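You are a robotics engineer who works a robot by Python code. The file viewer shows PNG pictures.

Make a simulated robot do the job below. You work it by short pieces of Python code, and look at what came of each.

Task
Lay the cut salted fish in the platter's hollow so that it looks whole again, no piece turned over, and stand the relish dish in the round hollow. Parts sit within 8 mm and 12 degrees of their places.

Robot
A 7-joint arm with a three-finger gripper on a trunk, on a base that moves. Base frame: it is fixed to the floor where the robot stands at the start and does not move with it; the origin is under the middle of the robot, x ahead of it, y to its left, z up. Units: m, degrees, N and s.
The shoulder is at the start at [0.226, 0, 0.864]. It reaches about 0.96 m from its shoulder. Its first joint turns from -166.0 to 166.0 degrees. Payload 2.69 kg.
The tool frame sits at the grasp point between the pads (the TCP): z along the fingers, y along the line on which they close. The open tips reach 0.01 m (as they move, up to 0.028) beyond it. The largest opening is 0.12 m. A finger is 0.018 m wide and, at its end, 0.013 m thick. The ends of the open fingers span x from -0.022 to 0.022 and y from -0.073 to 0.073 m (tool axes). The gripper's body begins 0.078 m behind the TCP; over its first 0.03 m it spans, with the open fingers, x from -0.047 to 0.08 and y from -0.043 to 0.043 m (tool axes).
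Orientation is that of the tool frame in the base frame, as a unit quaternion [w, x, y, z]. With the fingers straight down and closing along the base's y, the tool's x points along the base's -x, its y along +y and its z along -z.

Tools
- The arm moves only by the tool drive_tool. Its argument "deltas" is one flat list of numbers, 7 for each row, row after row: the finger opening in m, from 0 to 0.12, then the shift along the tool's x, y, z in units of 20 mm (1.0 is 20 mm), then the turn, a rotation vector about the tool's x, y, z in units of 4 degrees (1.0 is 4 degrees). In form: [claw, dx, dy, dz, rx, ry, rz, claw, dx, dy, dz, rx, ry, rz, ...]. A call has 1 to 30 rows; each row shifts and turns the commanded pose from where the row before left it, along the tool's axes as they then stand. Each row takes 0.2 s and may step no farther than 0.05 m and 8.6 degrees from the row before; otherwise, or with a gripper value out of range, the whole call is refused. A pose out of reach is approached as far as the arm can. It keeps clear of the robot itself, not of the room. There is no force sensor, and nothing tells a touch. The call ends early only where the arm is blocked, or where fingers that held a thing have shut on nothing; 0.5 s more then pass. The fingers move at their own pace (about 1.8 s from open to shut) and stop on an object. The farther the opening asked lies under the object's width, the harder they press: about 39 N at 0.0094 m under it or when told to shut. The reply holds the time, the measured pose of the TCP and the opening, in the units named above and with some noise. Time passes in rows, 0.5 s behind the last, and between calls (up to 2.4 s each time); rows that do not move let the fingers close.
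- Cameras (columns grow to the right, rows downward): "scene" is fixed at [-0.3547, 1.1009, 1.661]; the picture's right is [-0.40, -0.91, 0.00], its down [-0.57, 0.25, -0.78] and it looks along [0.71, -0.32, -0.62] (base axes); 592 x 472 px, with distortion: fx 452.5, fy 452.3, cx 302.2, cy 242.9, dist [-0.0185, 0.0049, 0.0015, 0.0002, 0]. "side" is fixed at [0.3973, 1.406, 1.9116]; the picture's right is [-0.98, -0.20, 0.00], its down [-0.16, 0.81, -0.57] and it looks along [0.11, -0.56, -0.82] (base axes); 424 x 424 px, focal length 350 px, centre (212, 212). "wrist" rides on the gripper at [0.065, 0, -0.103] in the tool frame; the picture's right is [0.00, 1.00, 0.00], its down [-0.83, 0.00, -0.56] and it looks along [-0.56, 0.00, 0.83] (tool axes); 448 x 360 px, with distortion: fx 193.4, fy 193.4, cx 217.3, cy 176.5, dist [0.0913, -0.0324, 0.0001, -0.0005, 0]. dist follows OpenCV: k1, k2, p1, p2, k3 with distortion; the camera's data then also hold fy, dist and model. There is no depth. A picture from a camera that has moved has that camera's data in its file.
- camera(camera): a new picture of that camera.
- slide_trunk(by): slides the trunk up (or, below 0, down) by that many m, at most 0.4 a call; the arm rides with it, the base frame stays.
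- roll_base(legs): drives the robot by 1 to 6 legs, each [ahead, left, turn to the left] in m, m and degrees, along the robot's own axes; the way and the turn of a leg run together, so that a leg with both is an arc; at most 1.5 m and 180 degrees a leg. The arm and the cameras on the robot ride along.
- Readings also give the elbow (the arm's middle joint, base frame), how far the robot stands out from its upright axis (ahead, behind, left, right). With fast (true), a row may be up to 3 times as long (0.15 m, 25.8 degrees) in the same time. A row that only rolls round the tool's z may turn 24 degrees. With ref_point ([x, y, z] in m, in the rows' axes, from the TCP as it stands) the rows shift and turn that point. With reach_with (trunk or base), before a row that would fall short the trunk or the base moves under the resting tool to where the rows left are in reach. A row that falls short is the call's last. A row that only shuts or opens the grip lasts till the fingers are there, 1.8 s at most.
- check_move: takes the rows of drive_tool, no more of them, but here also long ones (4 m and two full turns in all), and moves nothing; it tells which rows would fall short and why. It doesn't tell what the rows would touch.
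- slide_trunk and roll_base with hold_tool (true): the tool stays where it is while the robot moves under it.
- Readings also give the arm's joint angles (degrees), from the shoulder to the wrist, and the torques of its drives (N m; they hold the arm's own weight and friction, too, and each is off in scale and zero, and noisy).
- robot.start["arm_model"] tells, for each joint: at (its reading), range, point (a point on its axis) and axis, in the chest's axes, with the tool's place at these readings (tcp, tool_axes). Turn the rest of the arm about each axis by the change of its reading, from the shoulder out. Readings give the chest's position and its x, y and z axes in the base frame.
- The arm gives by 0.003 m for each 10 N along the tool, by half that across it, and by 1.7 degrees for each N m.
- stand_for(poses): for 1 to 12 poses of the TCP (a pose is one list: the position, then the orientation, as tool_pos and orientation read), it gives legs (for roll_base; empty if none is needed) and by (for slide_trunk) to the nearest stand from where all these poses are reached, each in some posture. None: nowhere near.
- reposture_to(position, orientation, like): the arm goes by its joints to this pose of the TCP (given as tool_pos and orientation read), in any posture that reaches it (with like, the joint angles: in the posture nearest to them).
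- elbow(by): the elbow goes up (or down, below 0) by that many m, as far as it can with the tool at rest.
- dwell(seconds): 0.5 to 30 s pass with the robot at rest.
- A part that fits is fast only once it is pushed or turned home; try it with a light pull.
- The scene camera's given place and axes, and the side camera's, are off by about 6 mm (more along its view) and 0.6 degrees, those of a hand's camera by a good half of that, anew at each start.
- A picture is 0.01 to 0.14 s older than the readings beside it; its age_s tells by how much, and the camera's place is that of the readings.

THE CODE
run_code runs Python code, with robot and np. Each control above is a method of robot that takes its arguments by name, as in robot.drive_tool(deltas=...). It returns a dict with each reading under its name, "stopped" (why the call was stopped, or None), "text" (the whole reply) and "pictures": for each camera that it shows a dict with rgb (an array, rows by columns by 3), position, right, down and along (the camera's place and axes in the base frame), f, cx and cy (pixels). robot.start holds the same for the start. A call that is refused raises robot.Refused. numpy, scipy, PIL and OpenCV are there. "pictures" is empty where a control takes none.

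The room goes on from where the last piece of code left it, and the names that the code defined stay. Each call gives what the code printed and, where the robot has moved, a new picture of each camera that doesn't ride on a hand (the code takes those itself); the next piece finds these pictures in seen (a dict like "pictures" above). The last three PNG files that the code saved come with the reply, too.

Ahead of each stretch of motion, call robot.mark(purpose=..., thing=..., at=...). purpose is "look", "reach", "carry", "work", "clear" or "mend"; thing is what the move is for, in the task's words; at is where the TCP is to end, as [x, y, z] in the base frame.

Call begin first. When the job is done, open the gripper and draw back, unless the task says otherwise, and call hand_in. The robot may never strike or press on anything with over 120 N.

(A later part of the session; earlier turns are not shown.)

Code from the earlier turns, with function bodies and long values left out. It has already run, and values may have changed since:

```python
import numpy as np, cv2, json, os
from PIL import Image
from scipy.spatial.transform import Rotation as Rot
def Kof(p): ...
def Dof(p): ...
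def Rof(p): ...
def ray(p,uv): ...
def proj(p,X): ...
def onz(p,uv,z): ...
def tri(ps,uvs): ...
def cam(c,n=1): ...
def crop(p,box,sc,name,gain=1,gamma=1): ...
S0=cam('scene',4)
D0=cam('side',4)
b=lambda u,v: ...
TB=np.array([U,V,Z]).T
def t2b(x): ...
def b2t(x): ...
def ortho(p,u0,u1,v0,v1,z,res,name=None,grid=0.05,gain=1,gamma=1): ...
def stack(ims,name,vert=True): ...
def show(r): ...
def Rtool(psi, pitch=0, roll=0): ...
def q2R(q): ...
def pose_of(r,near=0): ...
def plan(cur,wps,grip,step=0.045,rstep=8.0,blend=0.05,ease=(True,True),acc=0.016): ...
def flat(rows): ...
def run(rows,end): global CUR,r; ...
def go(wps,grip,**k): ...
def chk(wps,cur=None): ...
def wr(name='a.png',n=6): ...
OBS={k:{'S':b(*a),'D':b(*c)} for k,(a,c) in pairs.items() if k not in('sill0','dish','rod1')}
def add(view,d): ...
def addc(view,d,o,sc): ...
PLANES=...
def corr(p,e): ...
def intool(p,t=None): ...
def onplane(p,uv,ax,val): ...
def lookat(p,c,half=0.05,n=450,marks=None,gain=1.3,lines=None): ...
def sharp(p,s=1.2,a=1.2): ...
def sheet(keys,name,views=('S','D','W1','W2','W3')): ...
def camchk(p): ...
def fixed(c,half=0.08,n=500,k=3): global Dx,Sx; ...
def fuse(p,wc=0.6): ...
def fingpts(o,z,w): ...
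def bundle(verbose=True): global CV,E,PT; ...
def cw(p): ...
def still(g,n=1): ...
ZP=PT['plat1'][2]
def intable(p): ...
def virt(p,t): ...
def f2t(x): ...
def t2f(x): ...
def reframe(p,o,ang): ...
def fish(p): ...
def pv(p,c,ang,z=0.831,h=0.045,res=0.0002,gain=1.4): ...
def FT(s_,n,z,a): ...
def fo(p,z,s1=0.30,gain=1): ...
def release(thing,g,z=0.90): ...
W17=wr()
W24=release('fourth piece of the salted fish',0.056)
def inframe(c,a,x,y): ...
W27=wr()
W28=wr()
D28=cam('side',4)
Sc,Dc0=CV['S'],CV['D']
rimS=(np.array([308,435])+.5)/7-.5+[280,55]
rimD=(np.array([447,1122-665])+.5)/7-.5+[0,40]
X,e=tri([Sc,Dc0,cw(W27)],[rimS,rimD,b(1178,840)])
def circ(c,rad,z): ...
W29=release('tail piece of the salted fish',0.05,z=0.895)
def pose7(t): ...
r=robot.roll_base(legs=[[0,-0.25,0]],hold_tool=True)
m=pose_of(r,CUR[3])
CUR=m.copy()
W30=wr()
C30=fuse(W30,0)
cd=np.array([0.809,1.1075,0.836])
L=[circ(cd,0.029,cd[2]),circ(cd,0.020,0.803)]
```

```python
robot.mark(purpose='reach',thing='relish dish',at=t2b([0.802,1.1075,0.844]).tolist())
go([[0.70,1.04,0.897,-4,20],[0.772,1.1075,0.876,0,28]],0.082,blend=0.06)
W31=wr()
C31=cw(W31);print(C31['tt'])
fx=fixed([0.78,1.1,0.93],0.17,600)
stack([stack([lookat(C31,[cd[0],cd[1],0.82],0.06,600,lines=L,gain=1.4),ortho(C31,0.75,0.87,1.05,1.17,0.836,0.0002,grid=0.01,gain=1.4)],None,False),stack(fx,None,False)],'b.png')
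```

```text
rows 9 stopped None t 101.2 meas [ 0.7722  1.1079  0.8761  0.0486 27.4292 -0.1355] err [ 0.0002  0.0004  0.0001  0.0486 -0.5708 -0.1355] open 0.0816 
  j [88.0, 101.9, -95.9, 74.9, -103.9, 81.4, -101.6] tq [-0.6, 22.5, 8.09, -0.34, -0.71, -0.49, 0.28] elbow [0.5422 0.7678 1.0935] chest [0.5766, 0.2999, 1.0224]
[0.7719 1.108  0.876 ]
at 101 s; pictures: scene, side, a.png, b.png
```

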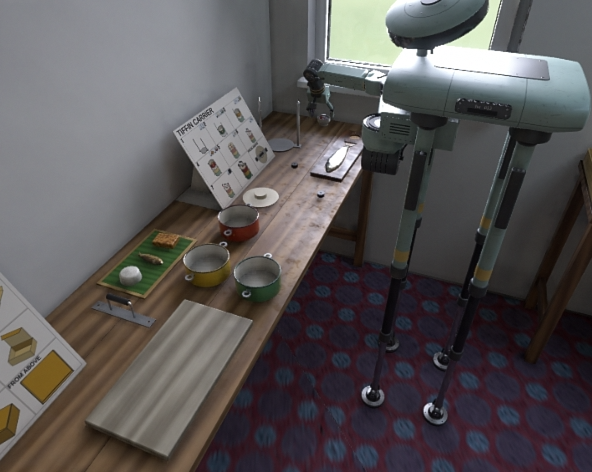

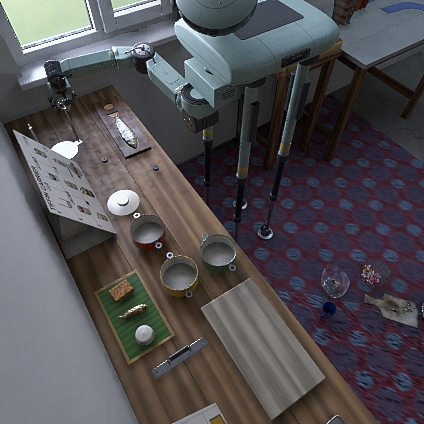

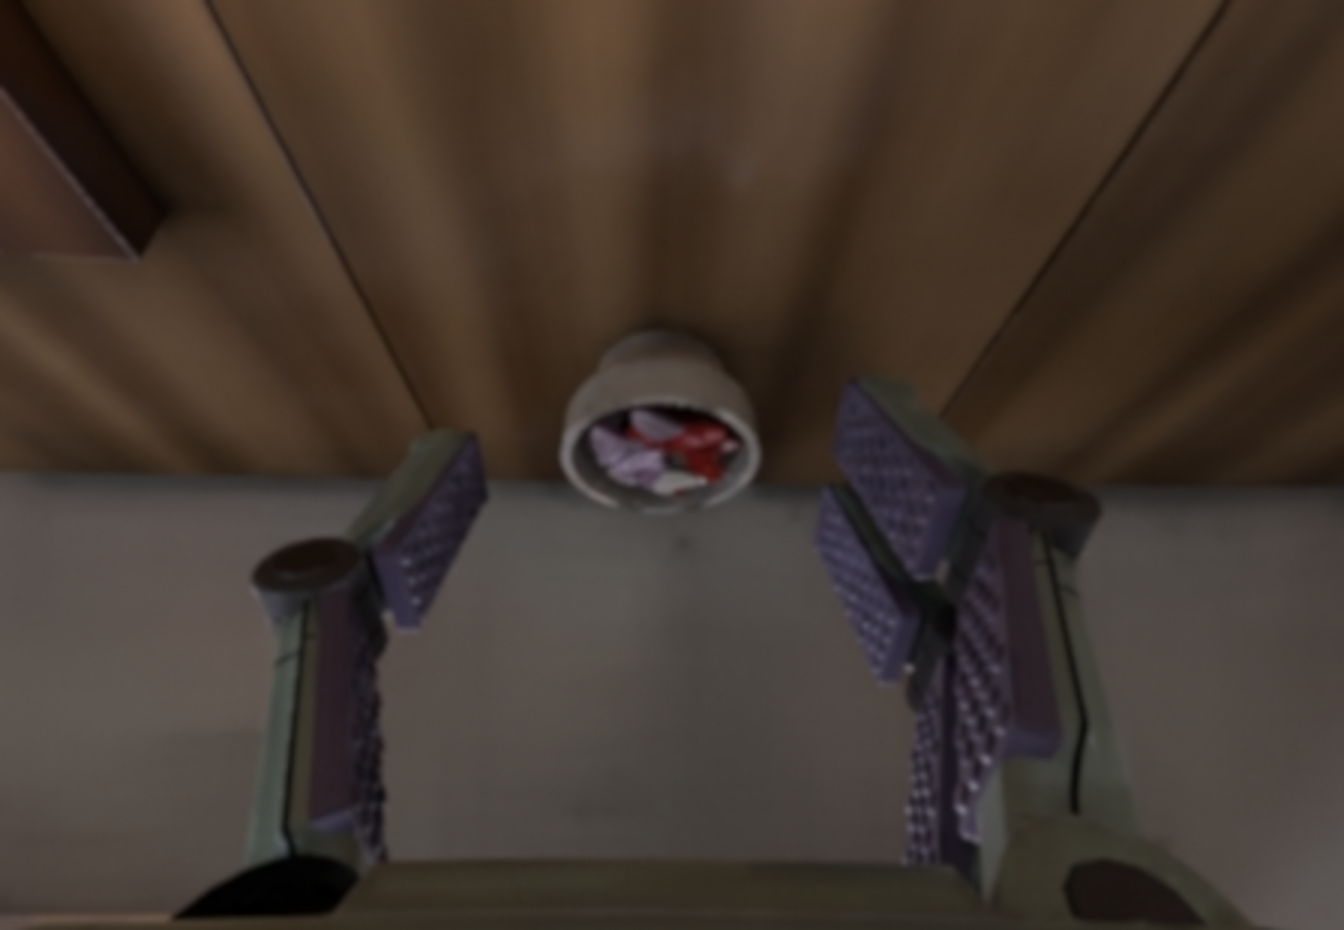

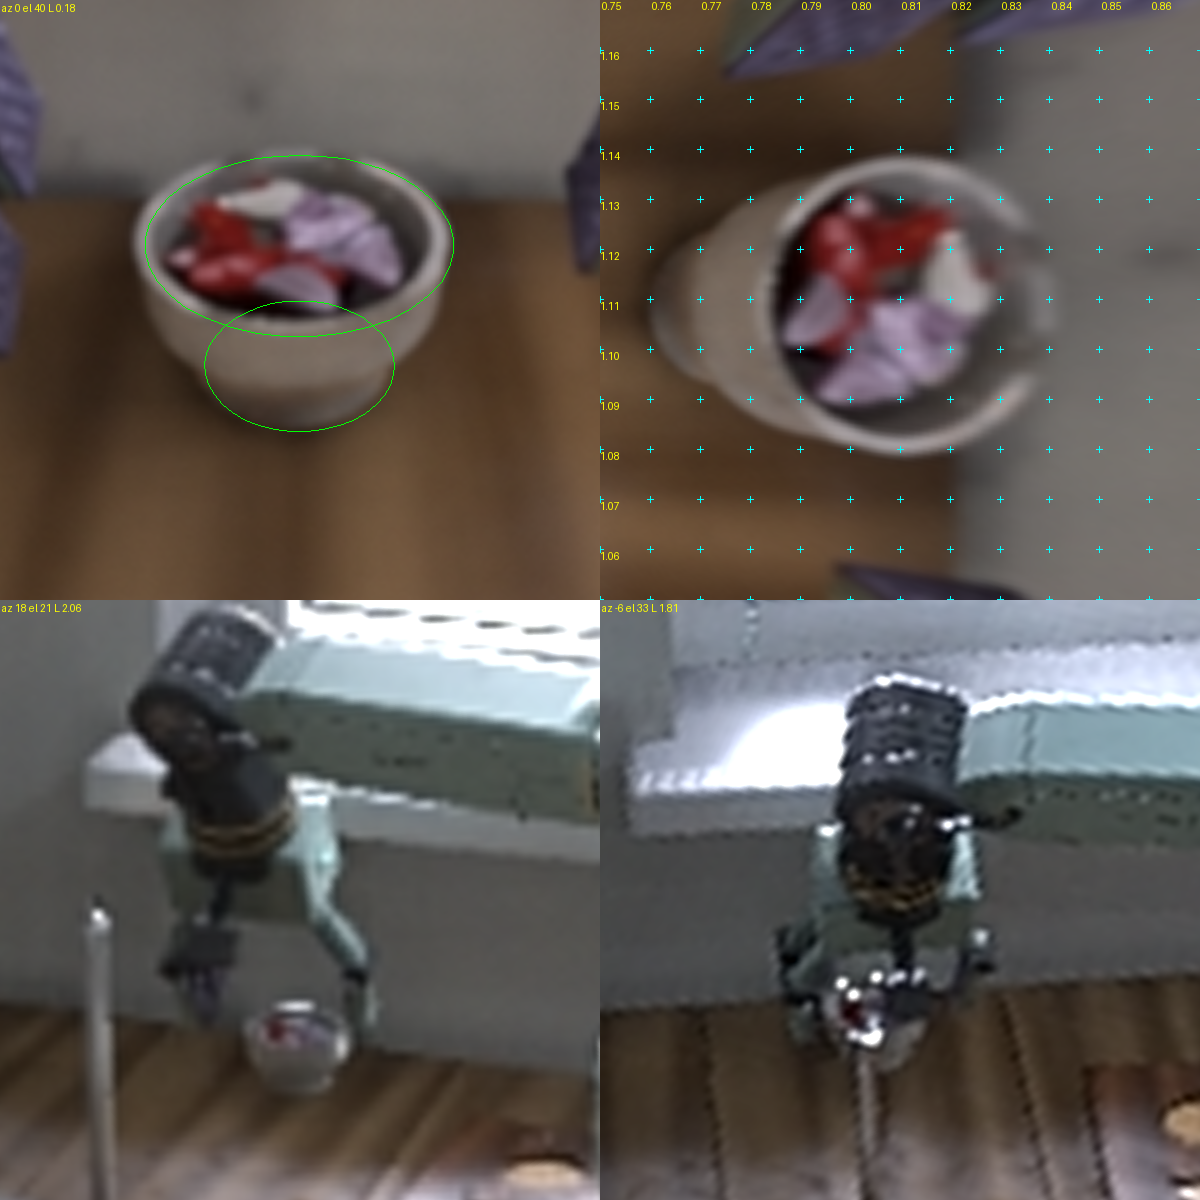

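```python
T=[0.8058,1.1085,0.8435,0,28]
robot.mark(purpose='reach',thing='relish dish',at=t2b(T[:3]).tolist())
rows,end=plan(CUR,[T],0.076,acc=0.011)
run(np.r_[rows,still(0.053)],end)
W32=wr()
C32=cw(W32);print(C32['tt'])
cd=np.array([0.811,1.109,0.8362]);L=[circ(cd,0.0297,cd[2]),circ(cd,0.020,0.803)]
fx=fixed([0.81,1.11,0.84],0.1,600)
stack([stack([lookat(C32,[cd[0],cd[1],0.82],0.06,600,lines=L,gain=1.4),ortho(C32,0.75,0.87,1.05,1.17,0.836,0.0002,grid=0.01,gain=1.4)],None,False),stack(fx,None,False)],'b.png')
stack([ortho(cw(p),0.66,0.74,0.89,0.97,ZP,0.0002,grid=0.01) for p in (W24,W28,W29,W30)],'c.png',False)
```

```text
rows 5 stopped None t 103.0 meas [ 0.8064  1.1083  0.8444 -0.0315 28.0105  0.0045] err [ 0.0006 -0.0002  0.0009 -0.0315  0.0105  0.0045] open 0.0571 
  j [85.8, 98.6, -98.2, 67.4, -105.8, 77.3, -105.5] tq [-1.5, 24.14, 7.47, 0.0, -0.59, -0.49, 0.25] elbow [0.5399 0.7818 1.0748] chest [0.5766, 0.2998, 1.0224]
[0.8059 1.1093 0.8437]
at 103 s; pictures: scene, side, a.png, b.png, c.png
```

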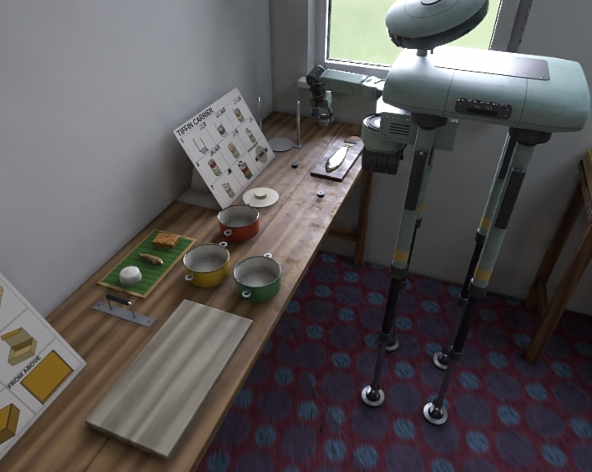

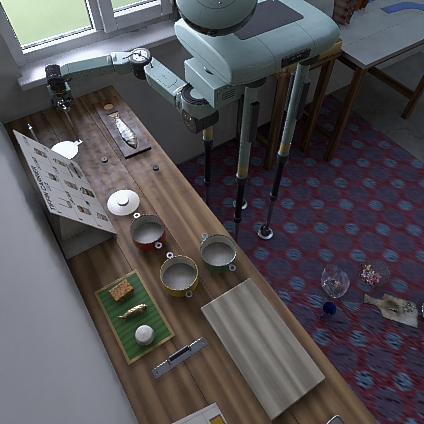

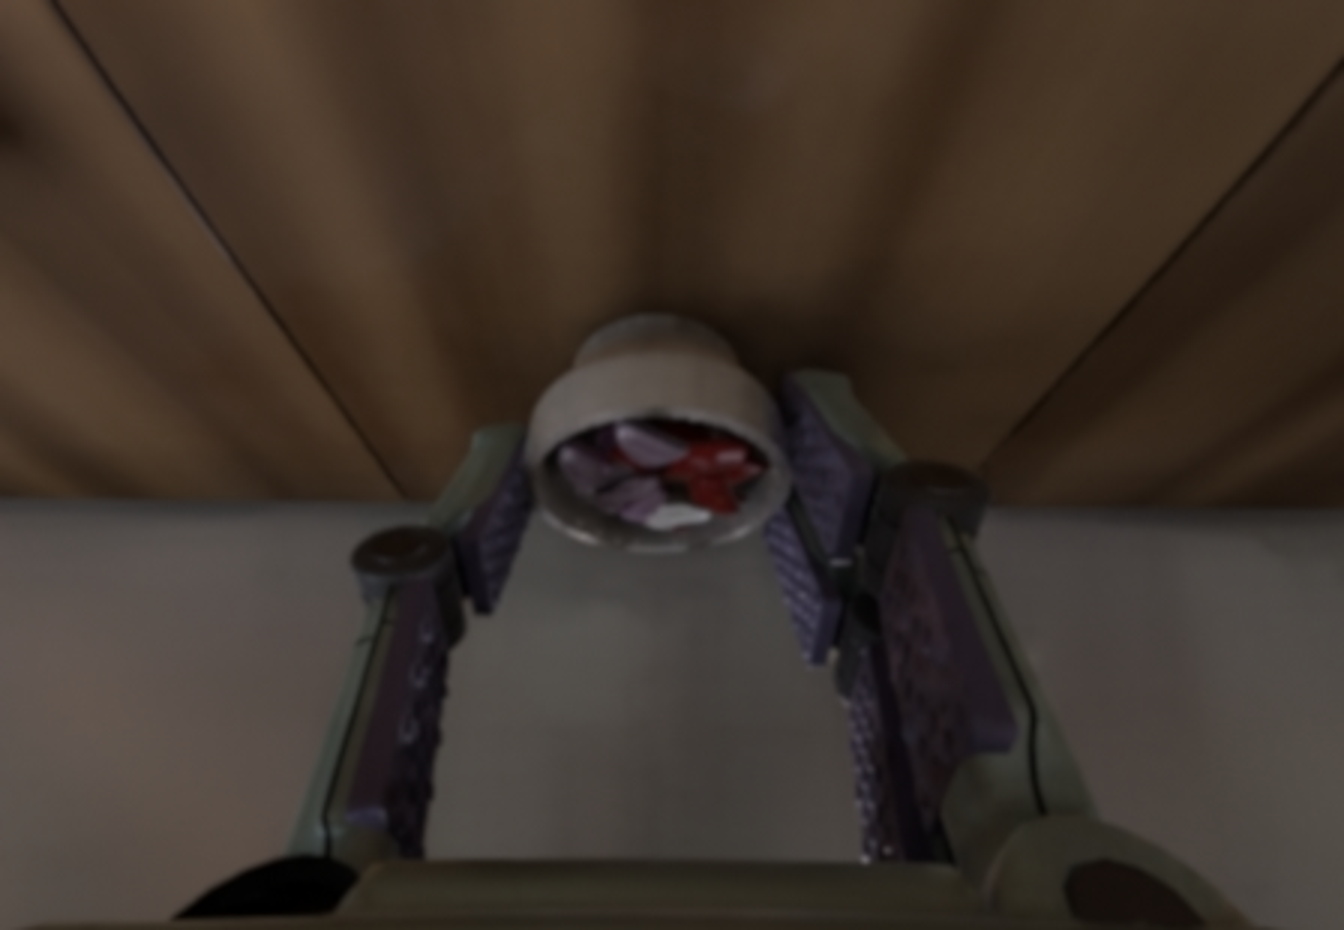

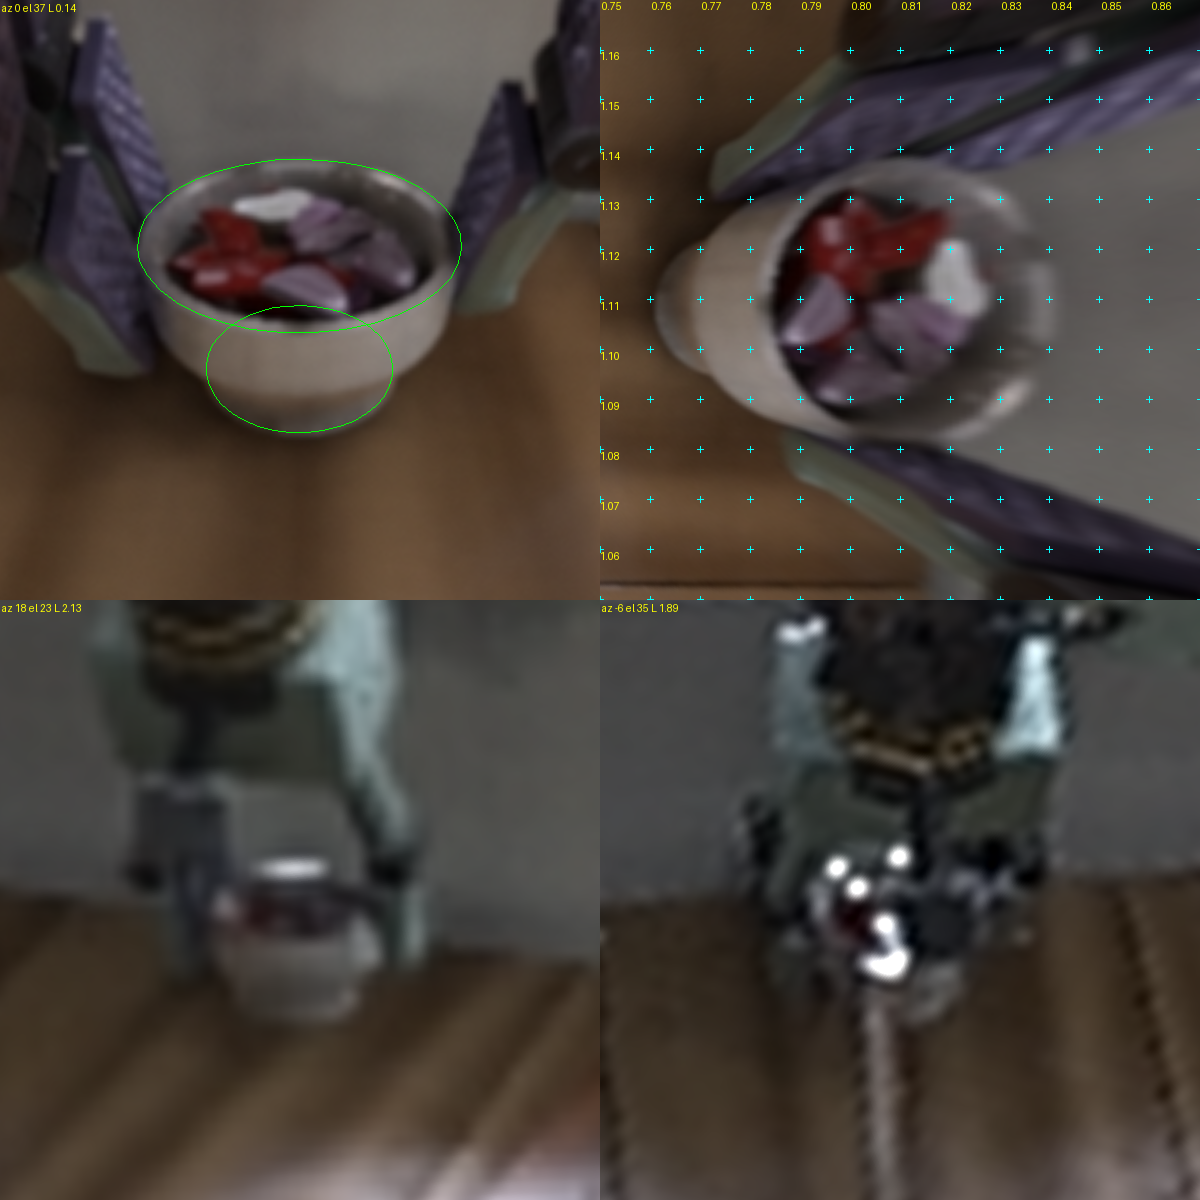

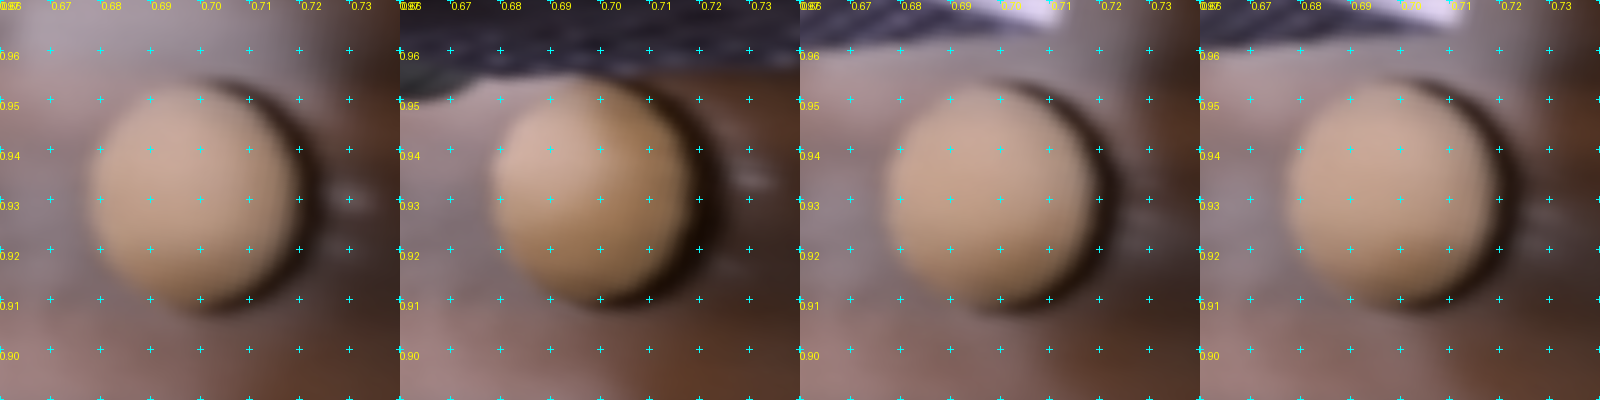

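```python
robot.mark(purpose='carry',thing='relish dish',at=t2b([0.6953,0.931,0.8537]).tolist())
go([[0.785,1.104,0.885,0,28],[0.705,0.948,0.887,0,28],[0.6953,0.9305,0.872,0,28]],0.053,blend=[0.025,0.02],step=0.03,acc=0.008)
W33=wr()
C33=cw(W33);print(C33['tt'])
d=C33['tt']-C32['tt'];c2=cd+d+[0.0004,0,0]
L=[circ(c2,0.0297,c2[2]),circ(c2,0.020,0.803+d[2]),circ([0.7008,0.931],0.024,ZP)];print(c2)
fx=fixed([0.70,0.93,0.84],0.1,600)
stack([stack([lookat(C33,[0.70,0.931,0.835],0.06,600,lines=l,gain=1.2) for l in(L,None)],None,False),stack(fx,None,False)],'b.png')
```

```text
rows 12 stopped None t 106.1 meas [ 0.6945  0.9309  0.8723 -0.164  27.8539  0.1003] err [-0.0008  0.0004  0.0003 -0.164  -0.1461  0.1003] open 0.0571 
  j [119.7, 105.6, -91.2, 114.0, -104.3, 80.3, -92.6] tq [-1.36, 16.84, 8.97, -1.03, -0.76, -0.28, 0.23] elbow [0.5088 0.5752 1.1187] chest [0.5766, 0.2998, 1.0221]
[0.6952 0.9309 0.8722]
[0.7006 0.9306 0.8648]
at 106 s; pictures: scene, side, a.png, b.png
```

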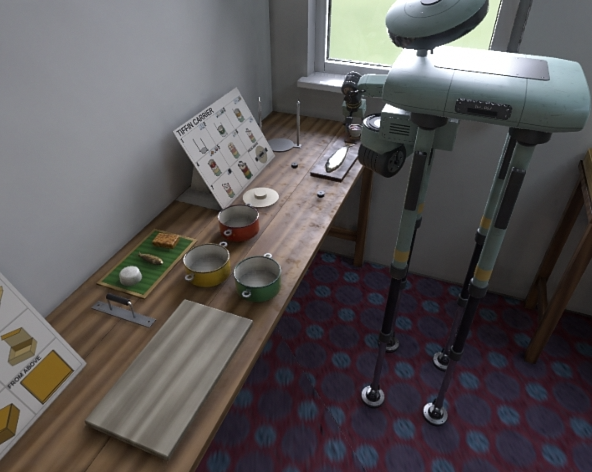

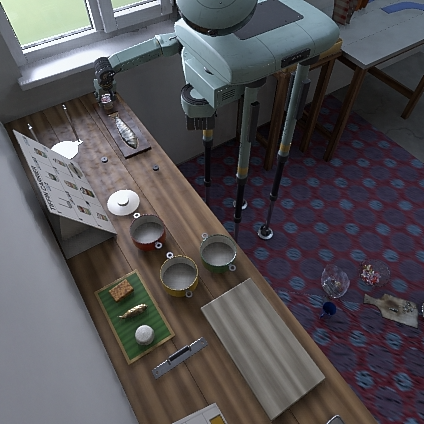

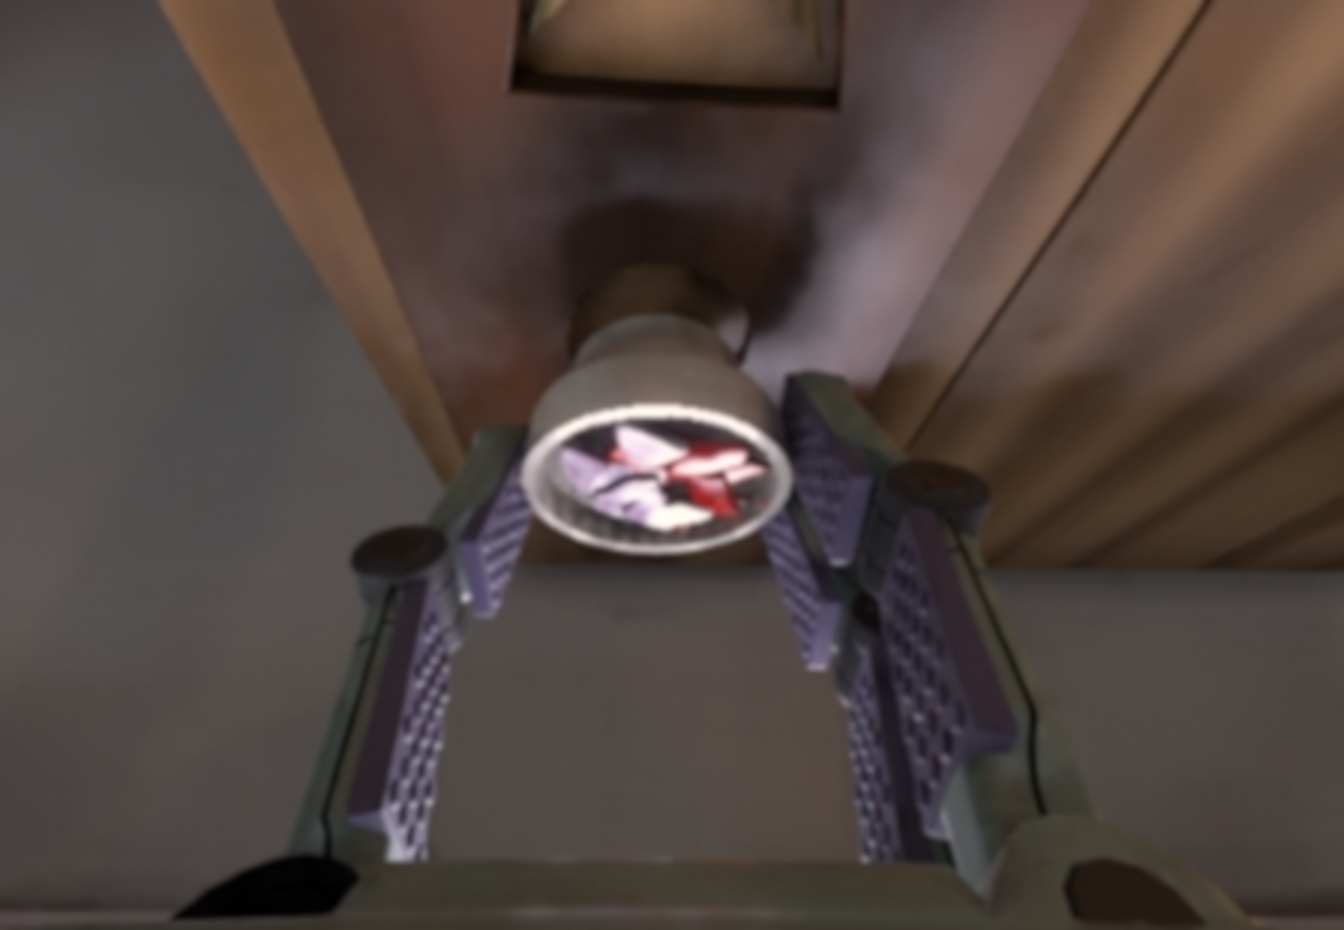

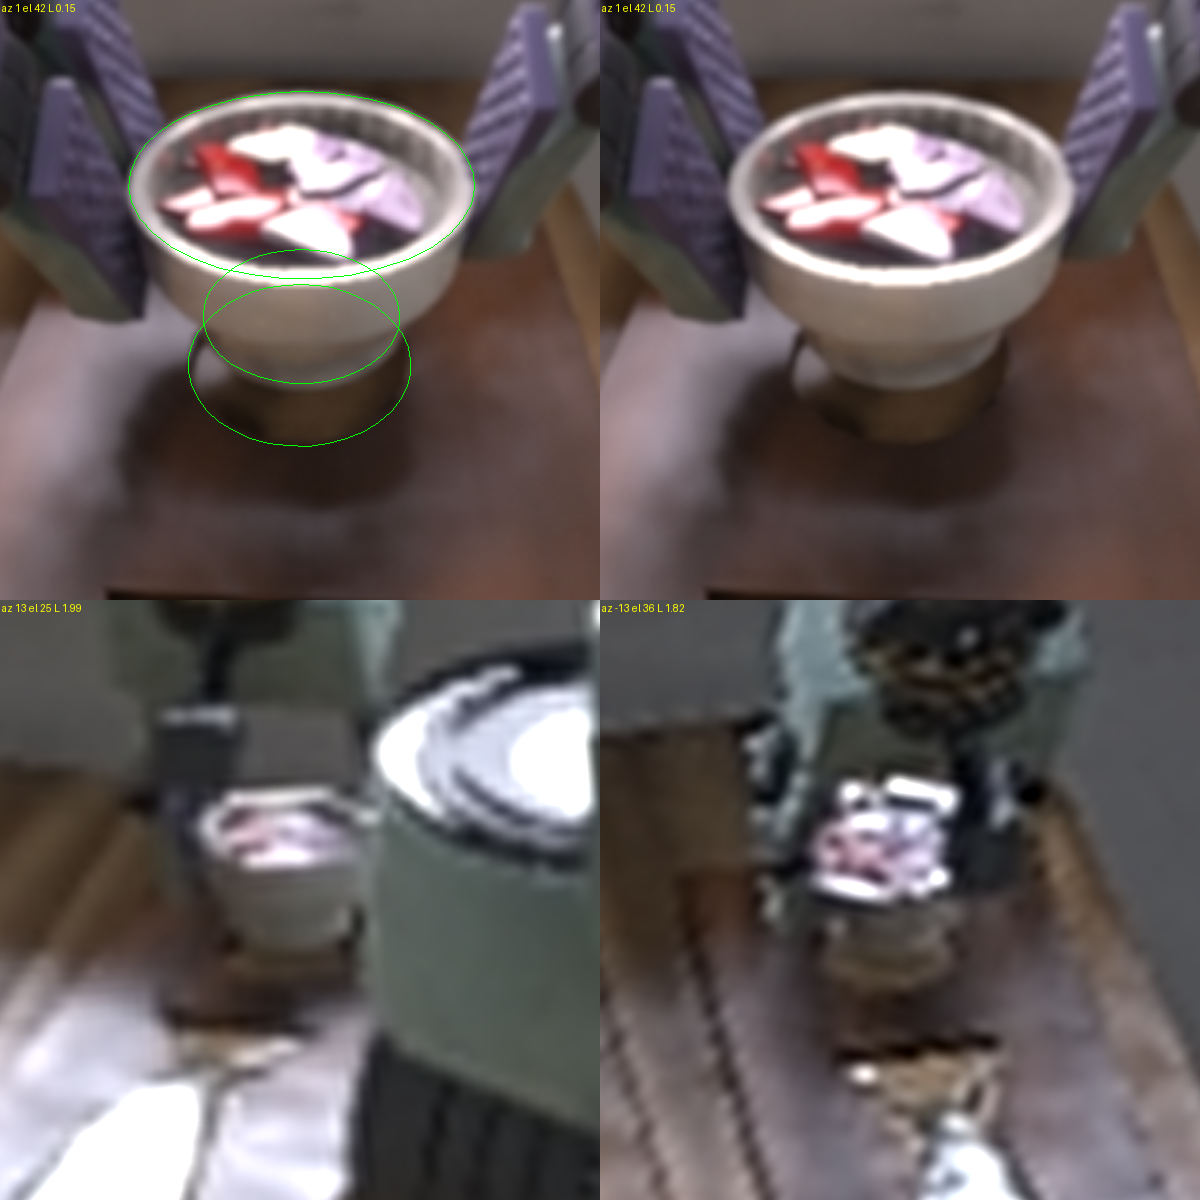

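```python
go([[0.6963,0.9308,0.8533,0,28]],0.053,acc=0.005)
W34=wr()
C34=cw(W34);print(C34['tt'])
d=C34['tt']-C32['tt'];c2=cd+d
L=[circ(c2,0.0297,c2[2]),circ(c2,0.020,0.803+d[2]),circ([0.7012,0.931],0.0237,ZP)];print(c2)
fx=fixed([0.70,0.93,0.84],0.1,600)
stack([stack([lookat(C34,[0.70,0.931,0.83],0.06,600,lines=l,gain=1.6) for l in(L,None)],None,False),stack(fx,None,False)],'b.png')
stack([ortho(fish(p),0.24,0.32,-0.04,0.04,ZP,0.00015,grid=0.01,gain=2) for p in (C33,C34)],'c.png',False)
```

```text
rows 4 stopped None t 107.1 meas [ 0.6963  0.9309  0.8553 -0.2089 28.1276  0.0949] err [-0.      0.0001  0.002  -0.2089  0.1276  0.0949] open 0.0571 
  j [119.3, 104.5, -93.1, 114.3, -106.4, 79.3, -91.4] tq [-0.86, 14.53, 6.49, 0.46, -0.11, -0.26, 0.28] elbow [0.5106 0.5817 1.1117] chest [0.5764, 0.2998, 1.0222]
[0.6964 0.9313 0.8549]
[0.7015 0.931  0.8475]
at 107 s; pictures: scene, side, a.png, b.png, c.png
```

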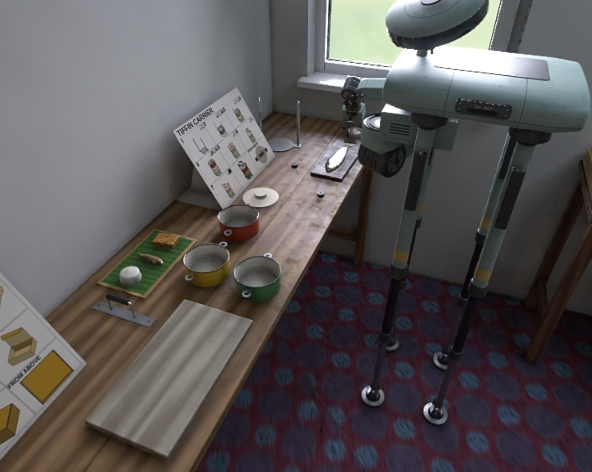

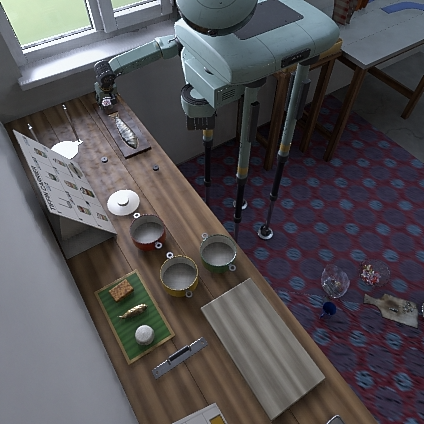

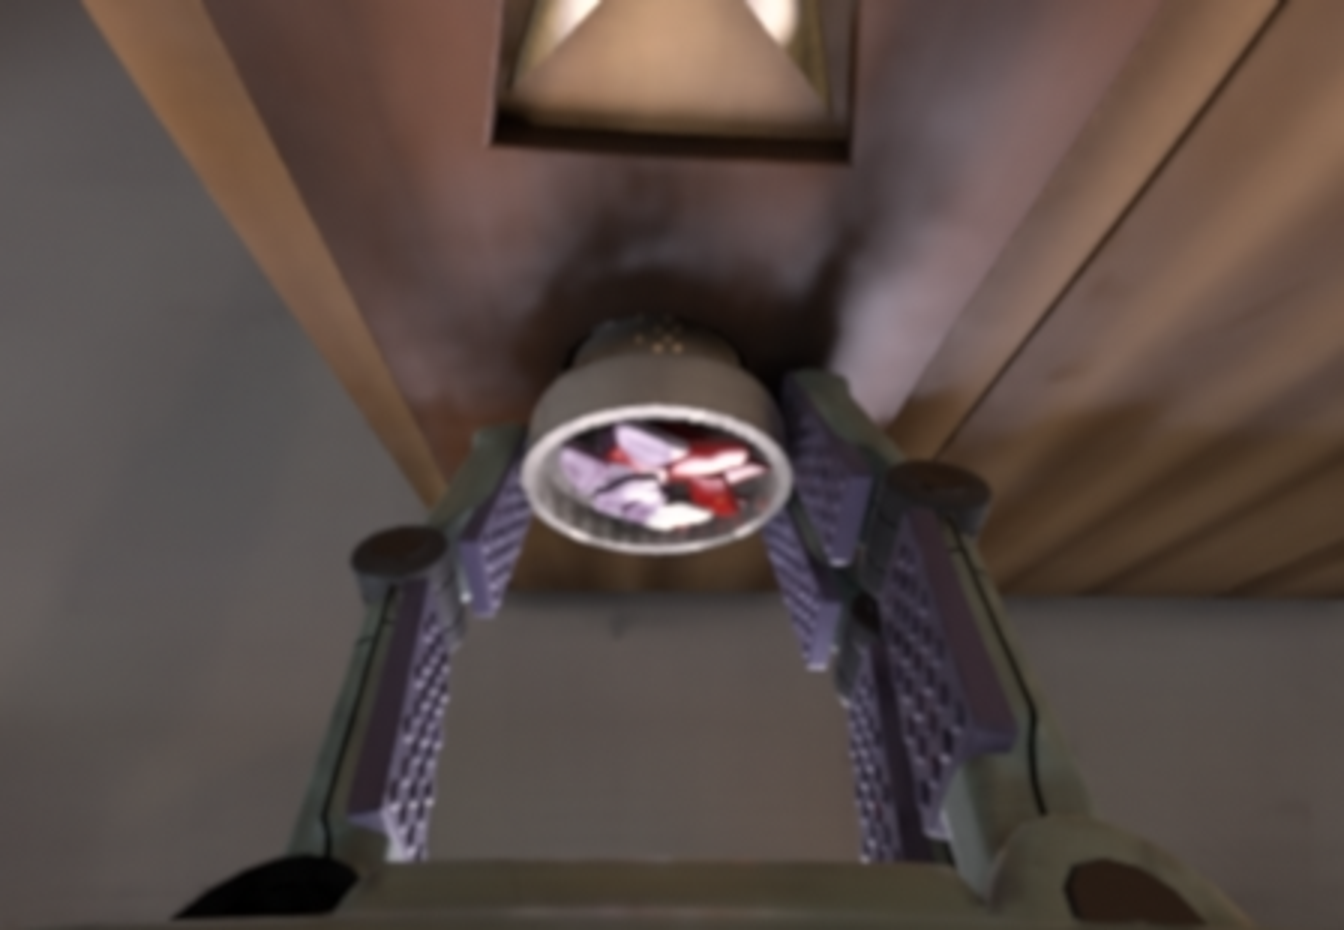

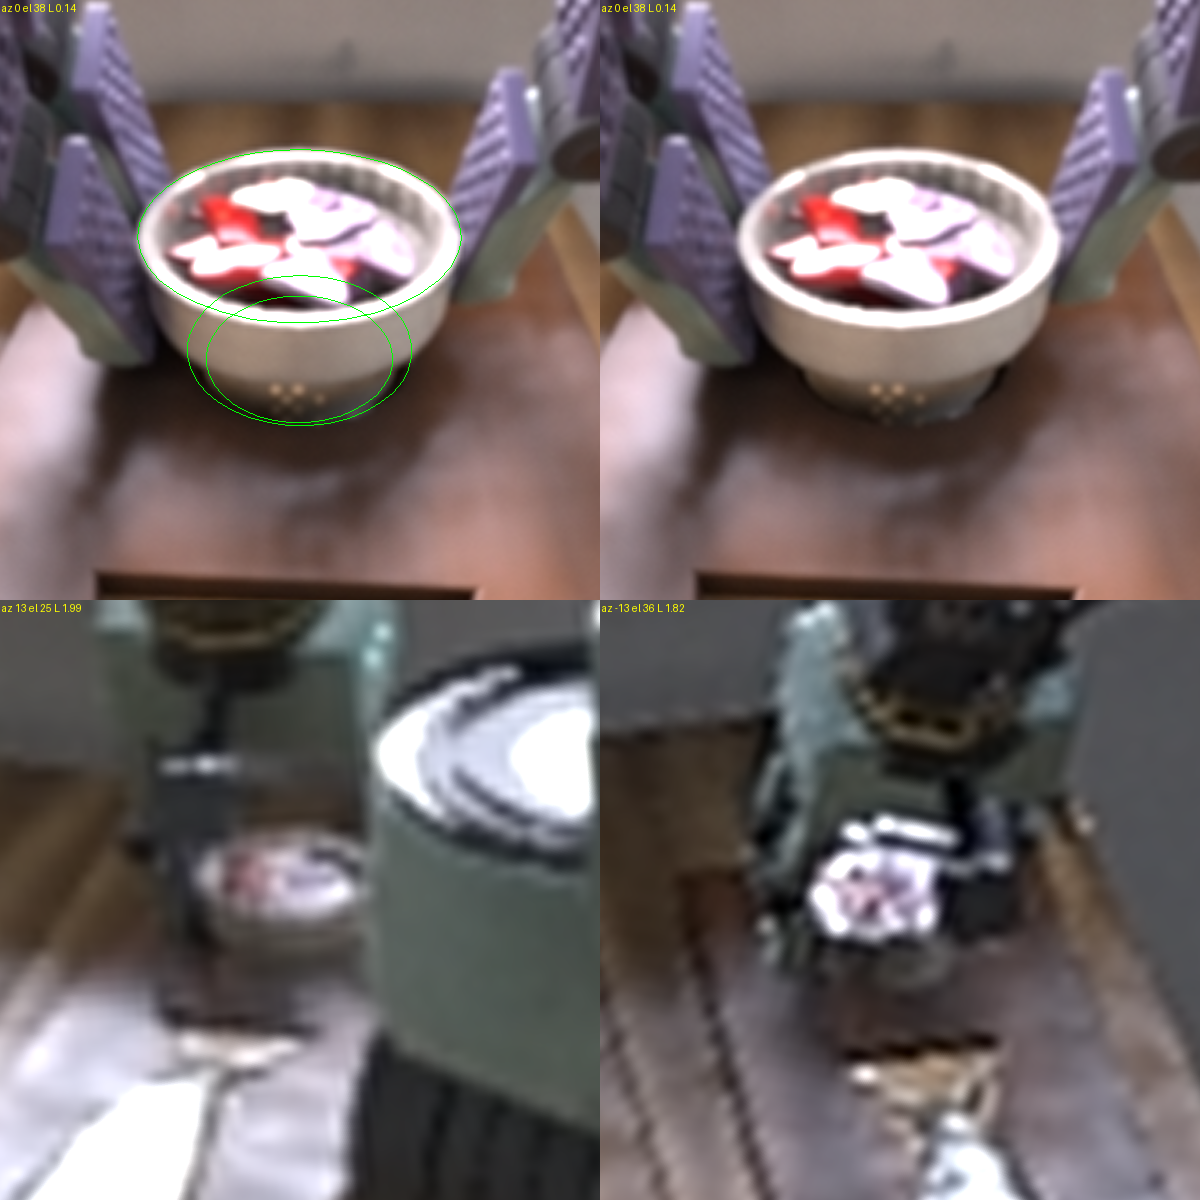

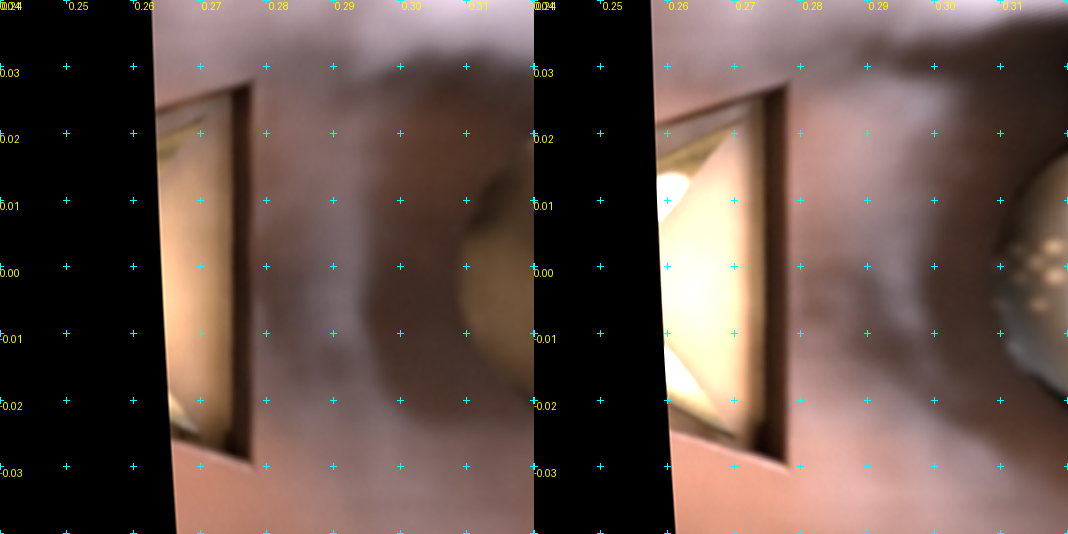

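```python
wps=[[0.663,0.9308,0.93,0,26],[0.46,0.942,0.965,-2.4,0]]
chk(wps)
robot.mark(purpose='clear',thing='relish dish',at=t2b(wps[-1][:3]).tolist())
rows,end=plan(CUR,wps,0.085,blend=0.04,acc=0.012)
rows[3:,0]=0.12
run(np.r_[still(0.085),rows],end)
W35=wr()
C35=cw(W35)
stack([ortho(fish(sharp(C35)),-0.02,0.39,-0.05,0.05,z,0.00025,grid=0.01) for z in(ZP,0.8255,0.8465)],'b.png')
SE=cam('scene',4);DE=cam('side',4)
def dif(a,c):
    A=a['rgb'];Cc=c['rgb'];Cc=Cc*np.median((A+1)/(Cc+1));return Image.fromarray(np.clip(np.abs(A-Cc)*4,0,255).astype(np.uint8))
stack([stack([lookat(corr(SE,E['S']),[0.56,0.94,0.82],0.14,600),lookat(corr(DE,E['D']),[0.56,0.94,0.82],0.14,600),lookat(C35,[0.7012,0.931,0.83],0.06,600,lines=[circ([0.7012,0.931],0.0297,0.8465),circ([0.7012,0.931],0.0237,ZP)])],None,False),stack([dif(S0,SE),dif(D0,DE)],None,False)],'c.png')
```

```text
3 every row is in reach
rows 11 stopped None t 110.8 meas [ 0.4622  0.9427  0.966  -2.5622 -0.0468  0.1045] err [ 0.0022  0.0007  0.001  -0.1622 -0.0468  0.1045] open 0.1194 
  j [118.0, 106.6, -67.4, 125.3, -63.3, 97.6, -75.1] tq [-1.23, 11.89, 6.78, -2.17, 0.18, -0.38, 0.24] elbow [0.503  0.5877 1.136 ] chest [0.5767, 0.2998, 1.0219]
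at 111 s; pictures: scene, side, a.png, b.png, c.png
```

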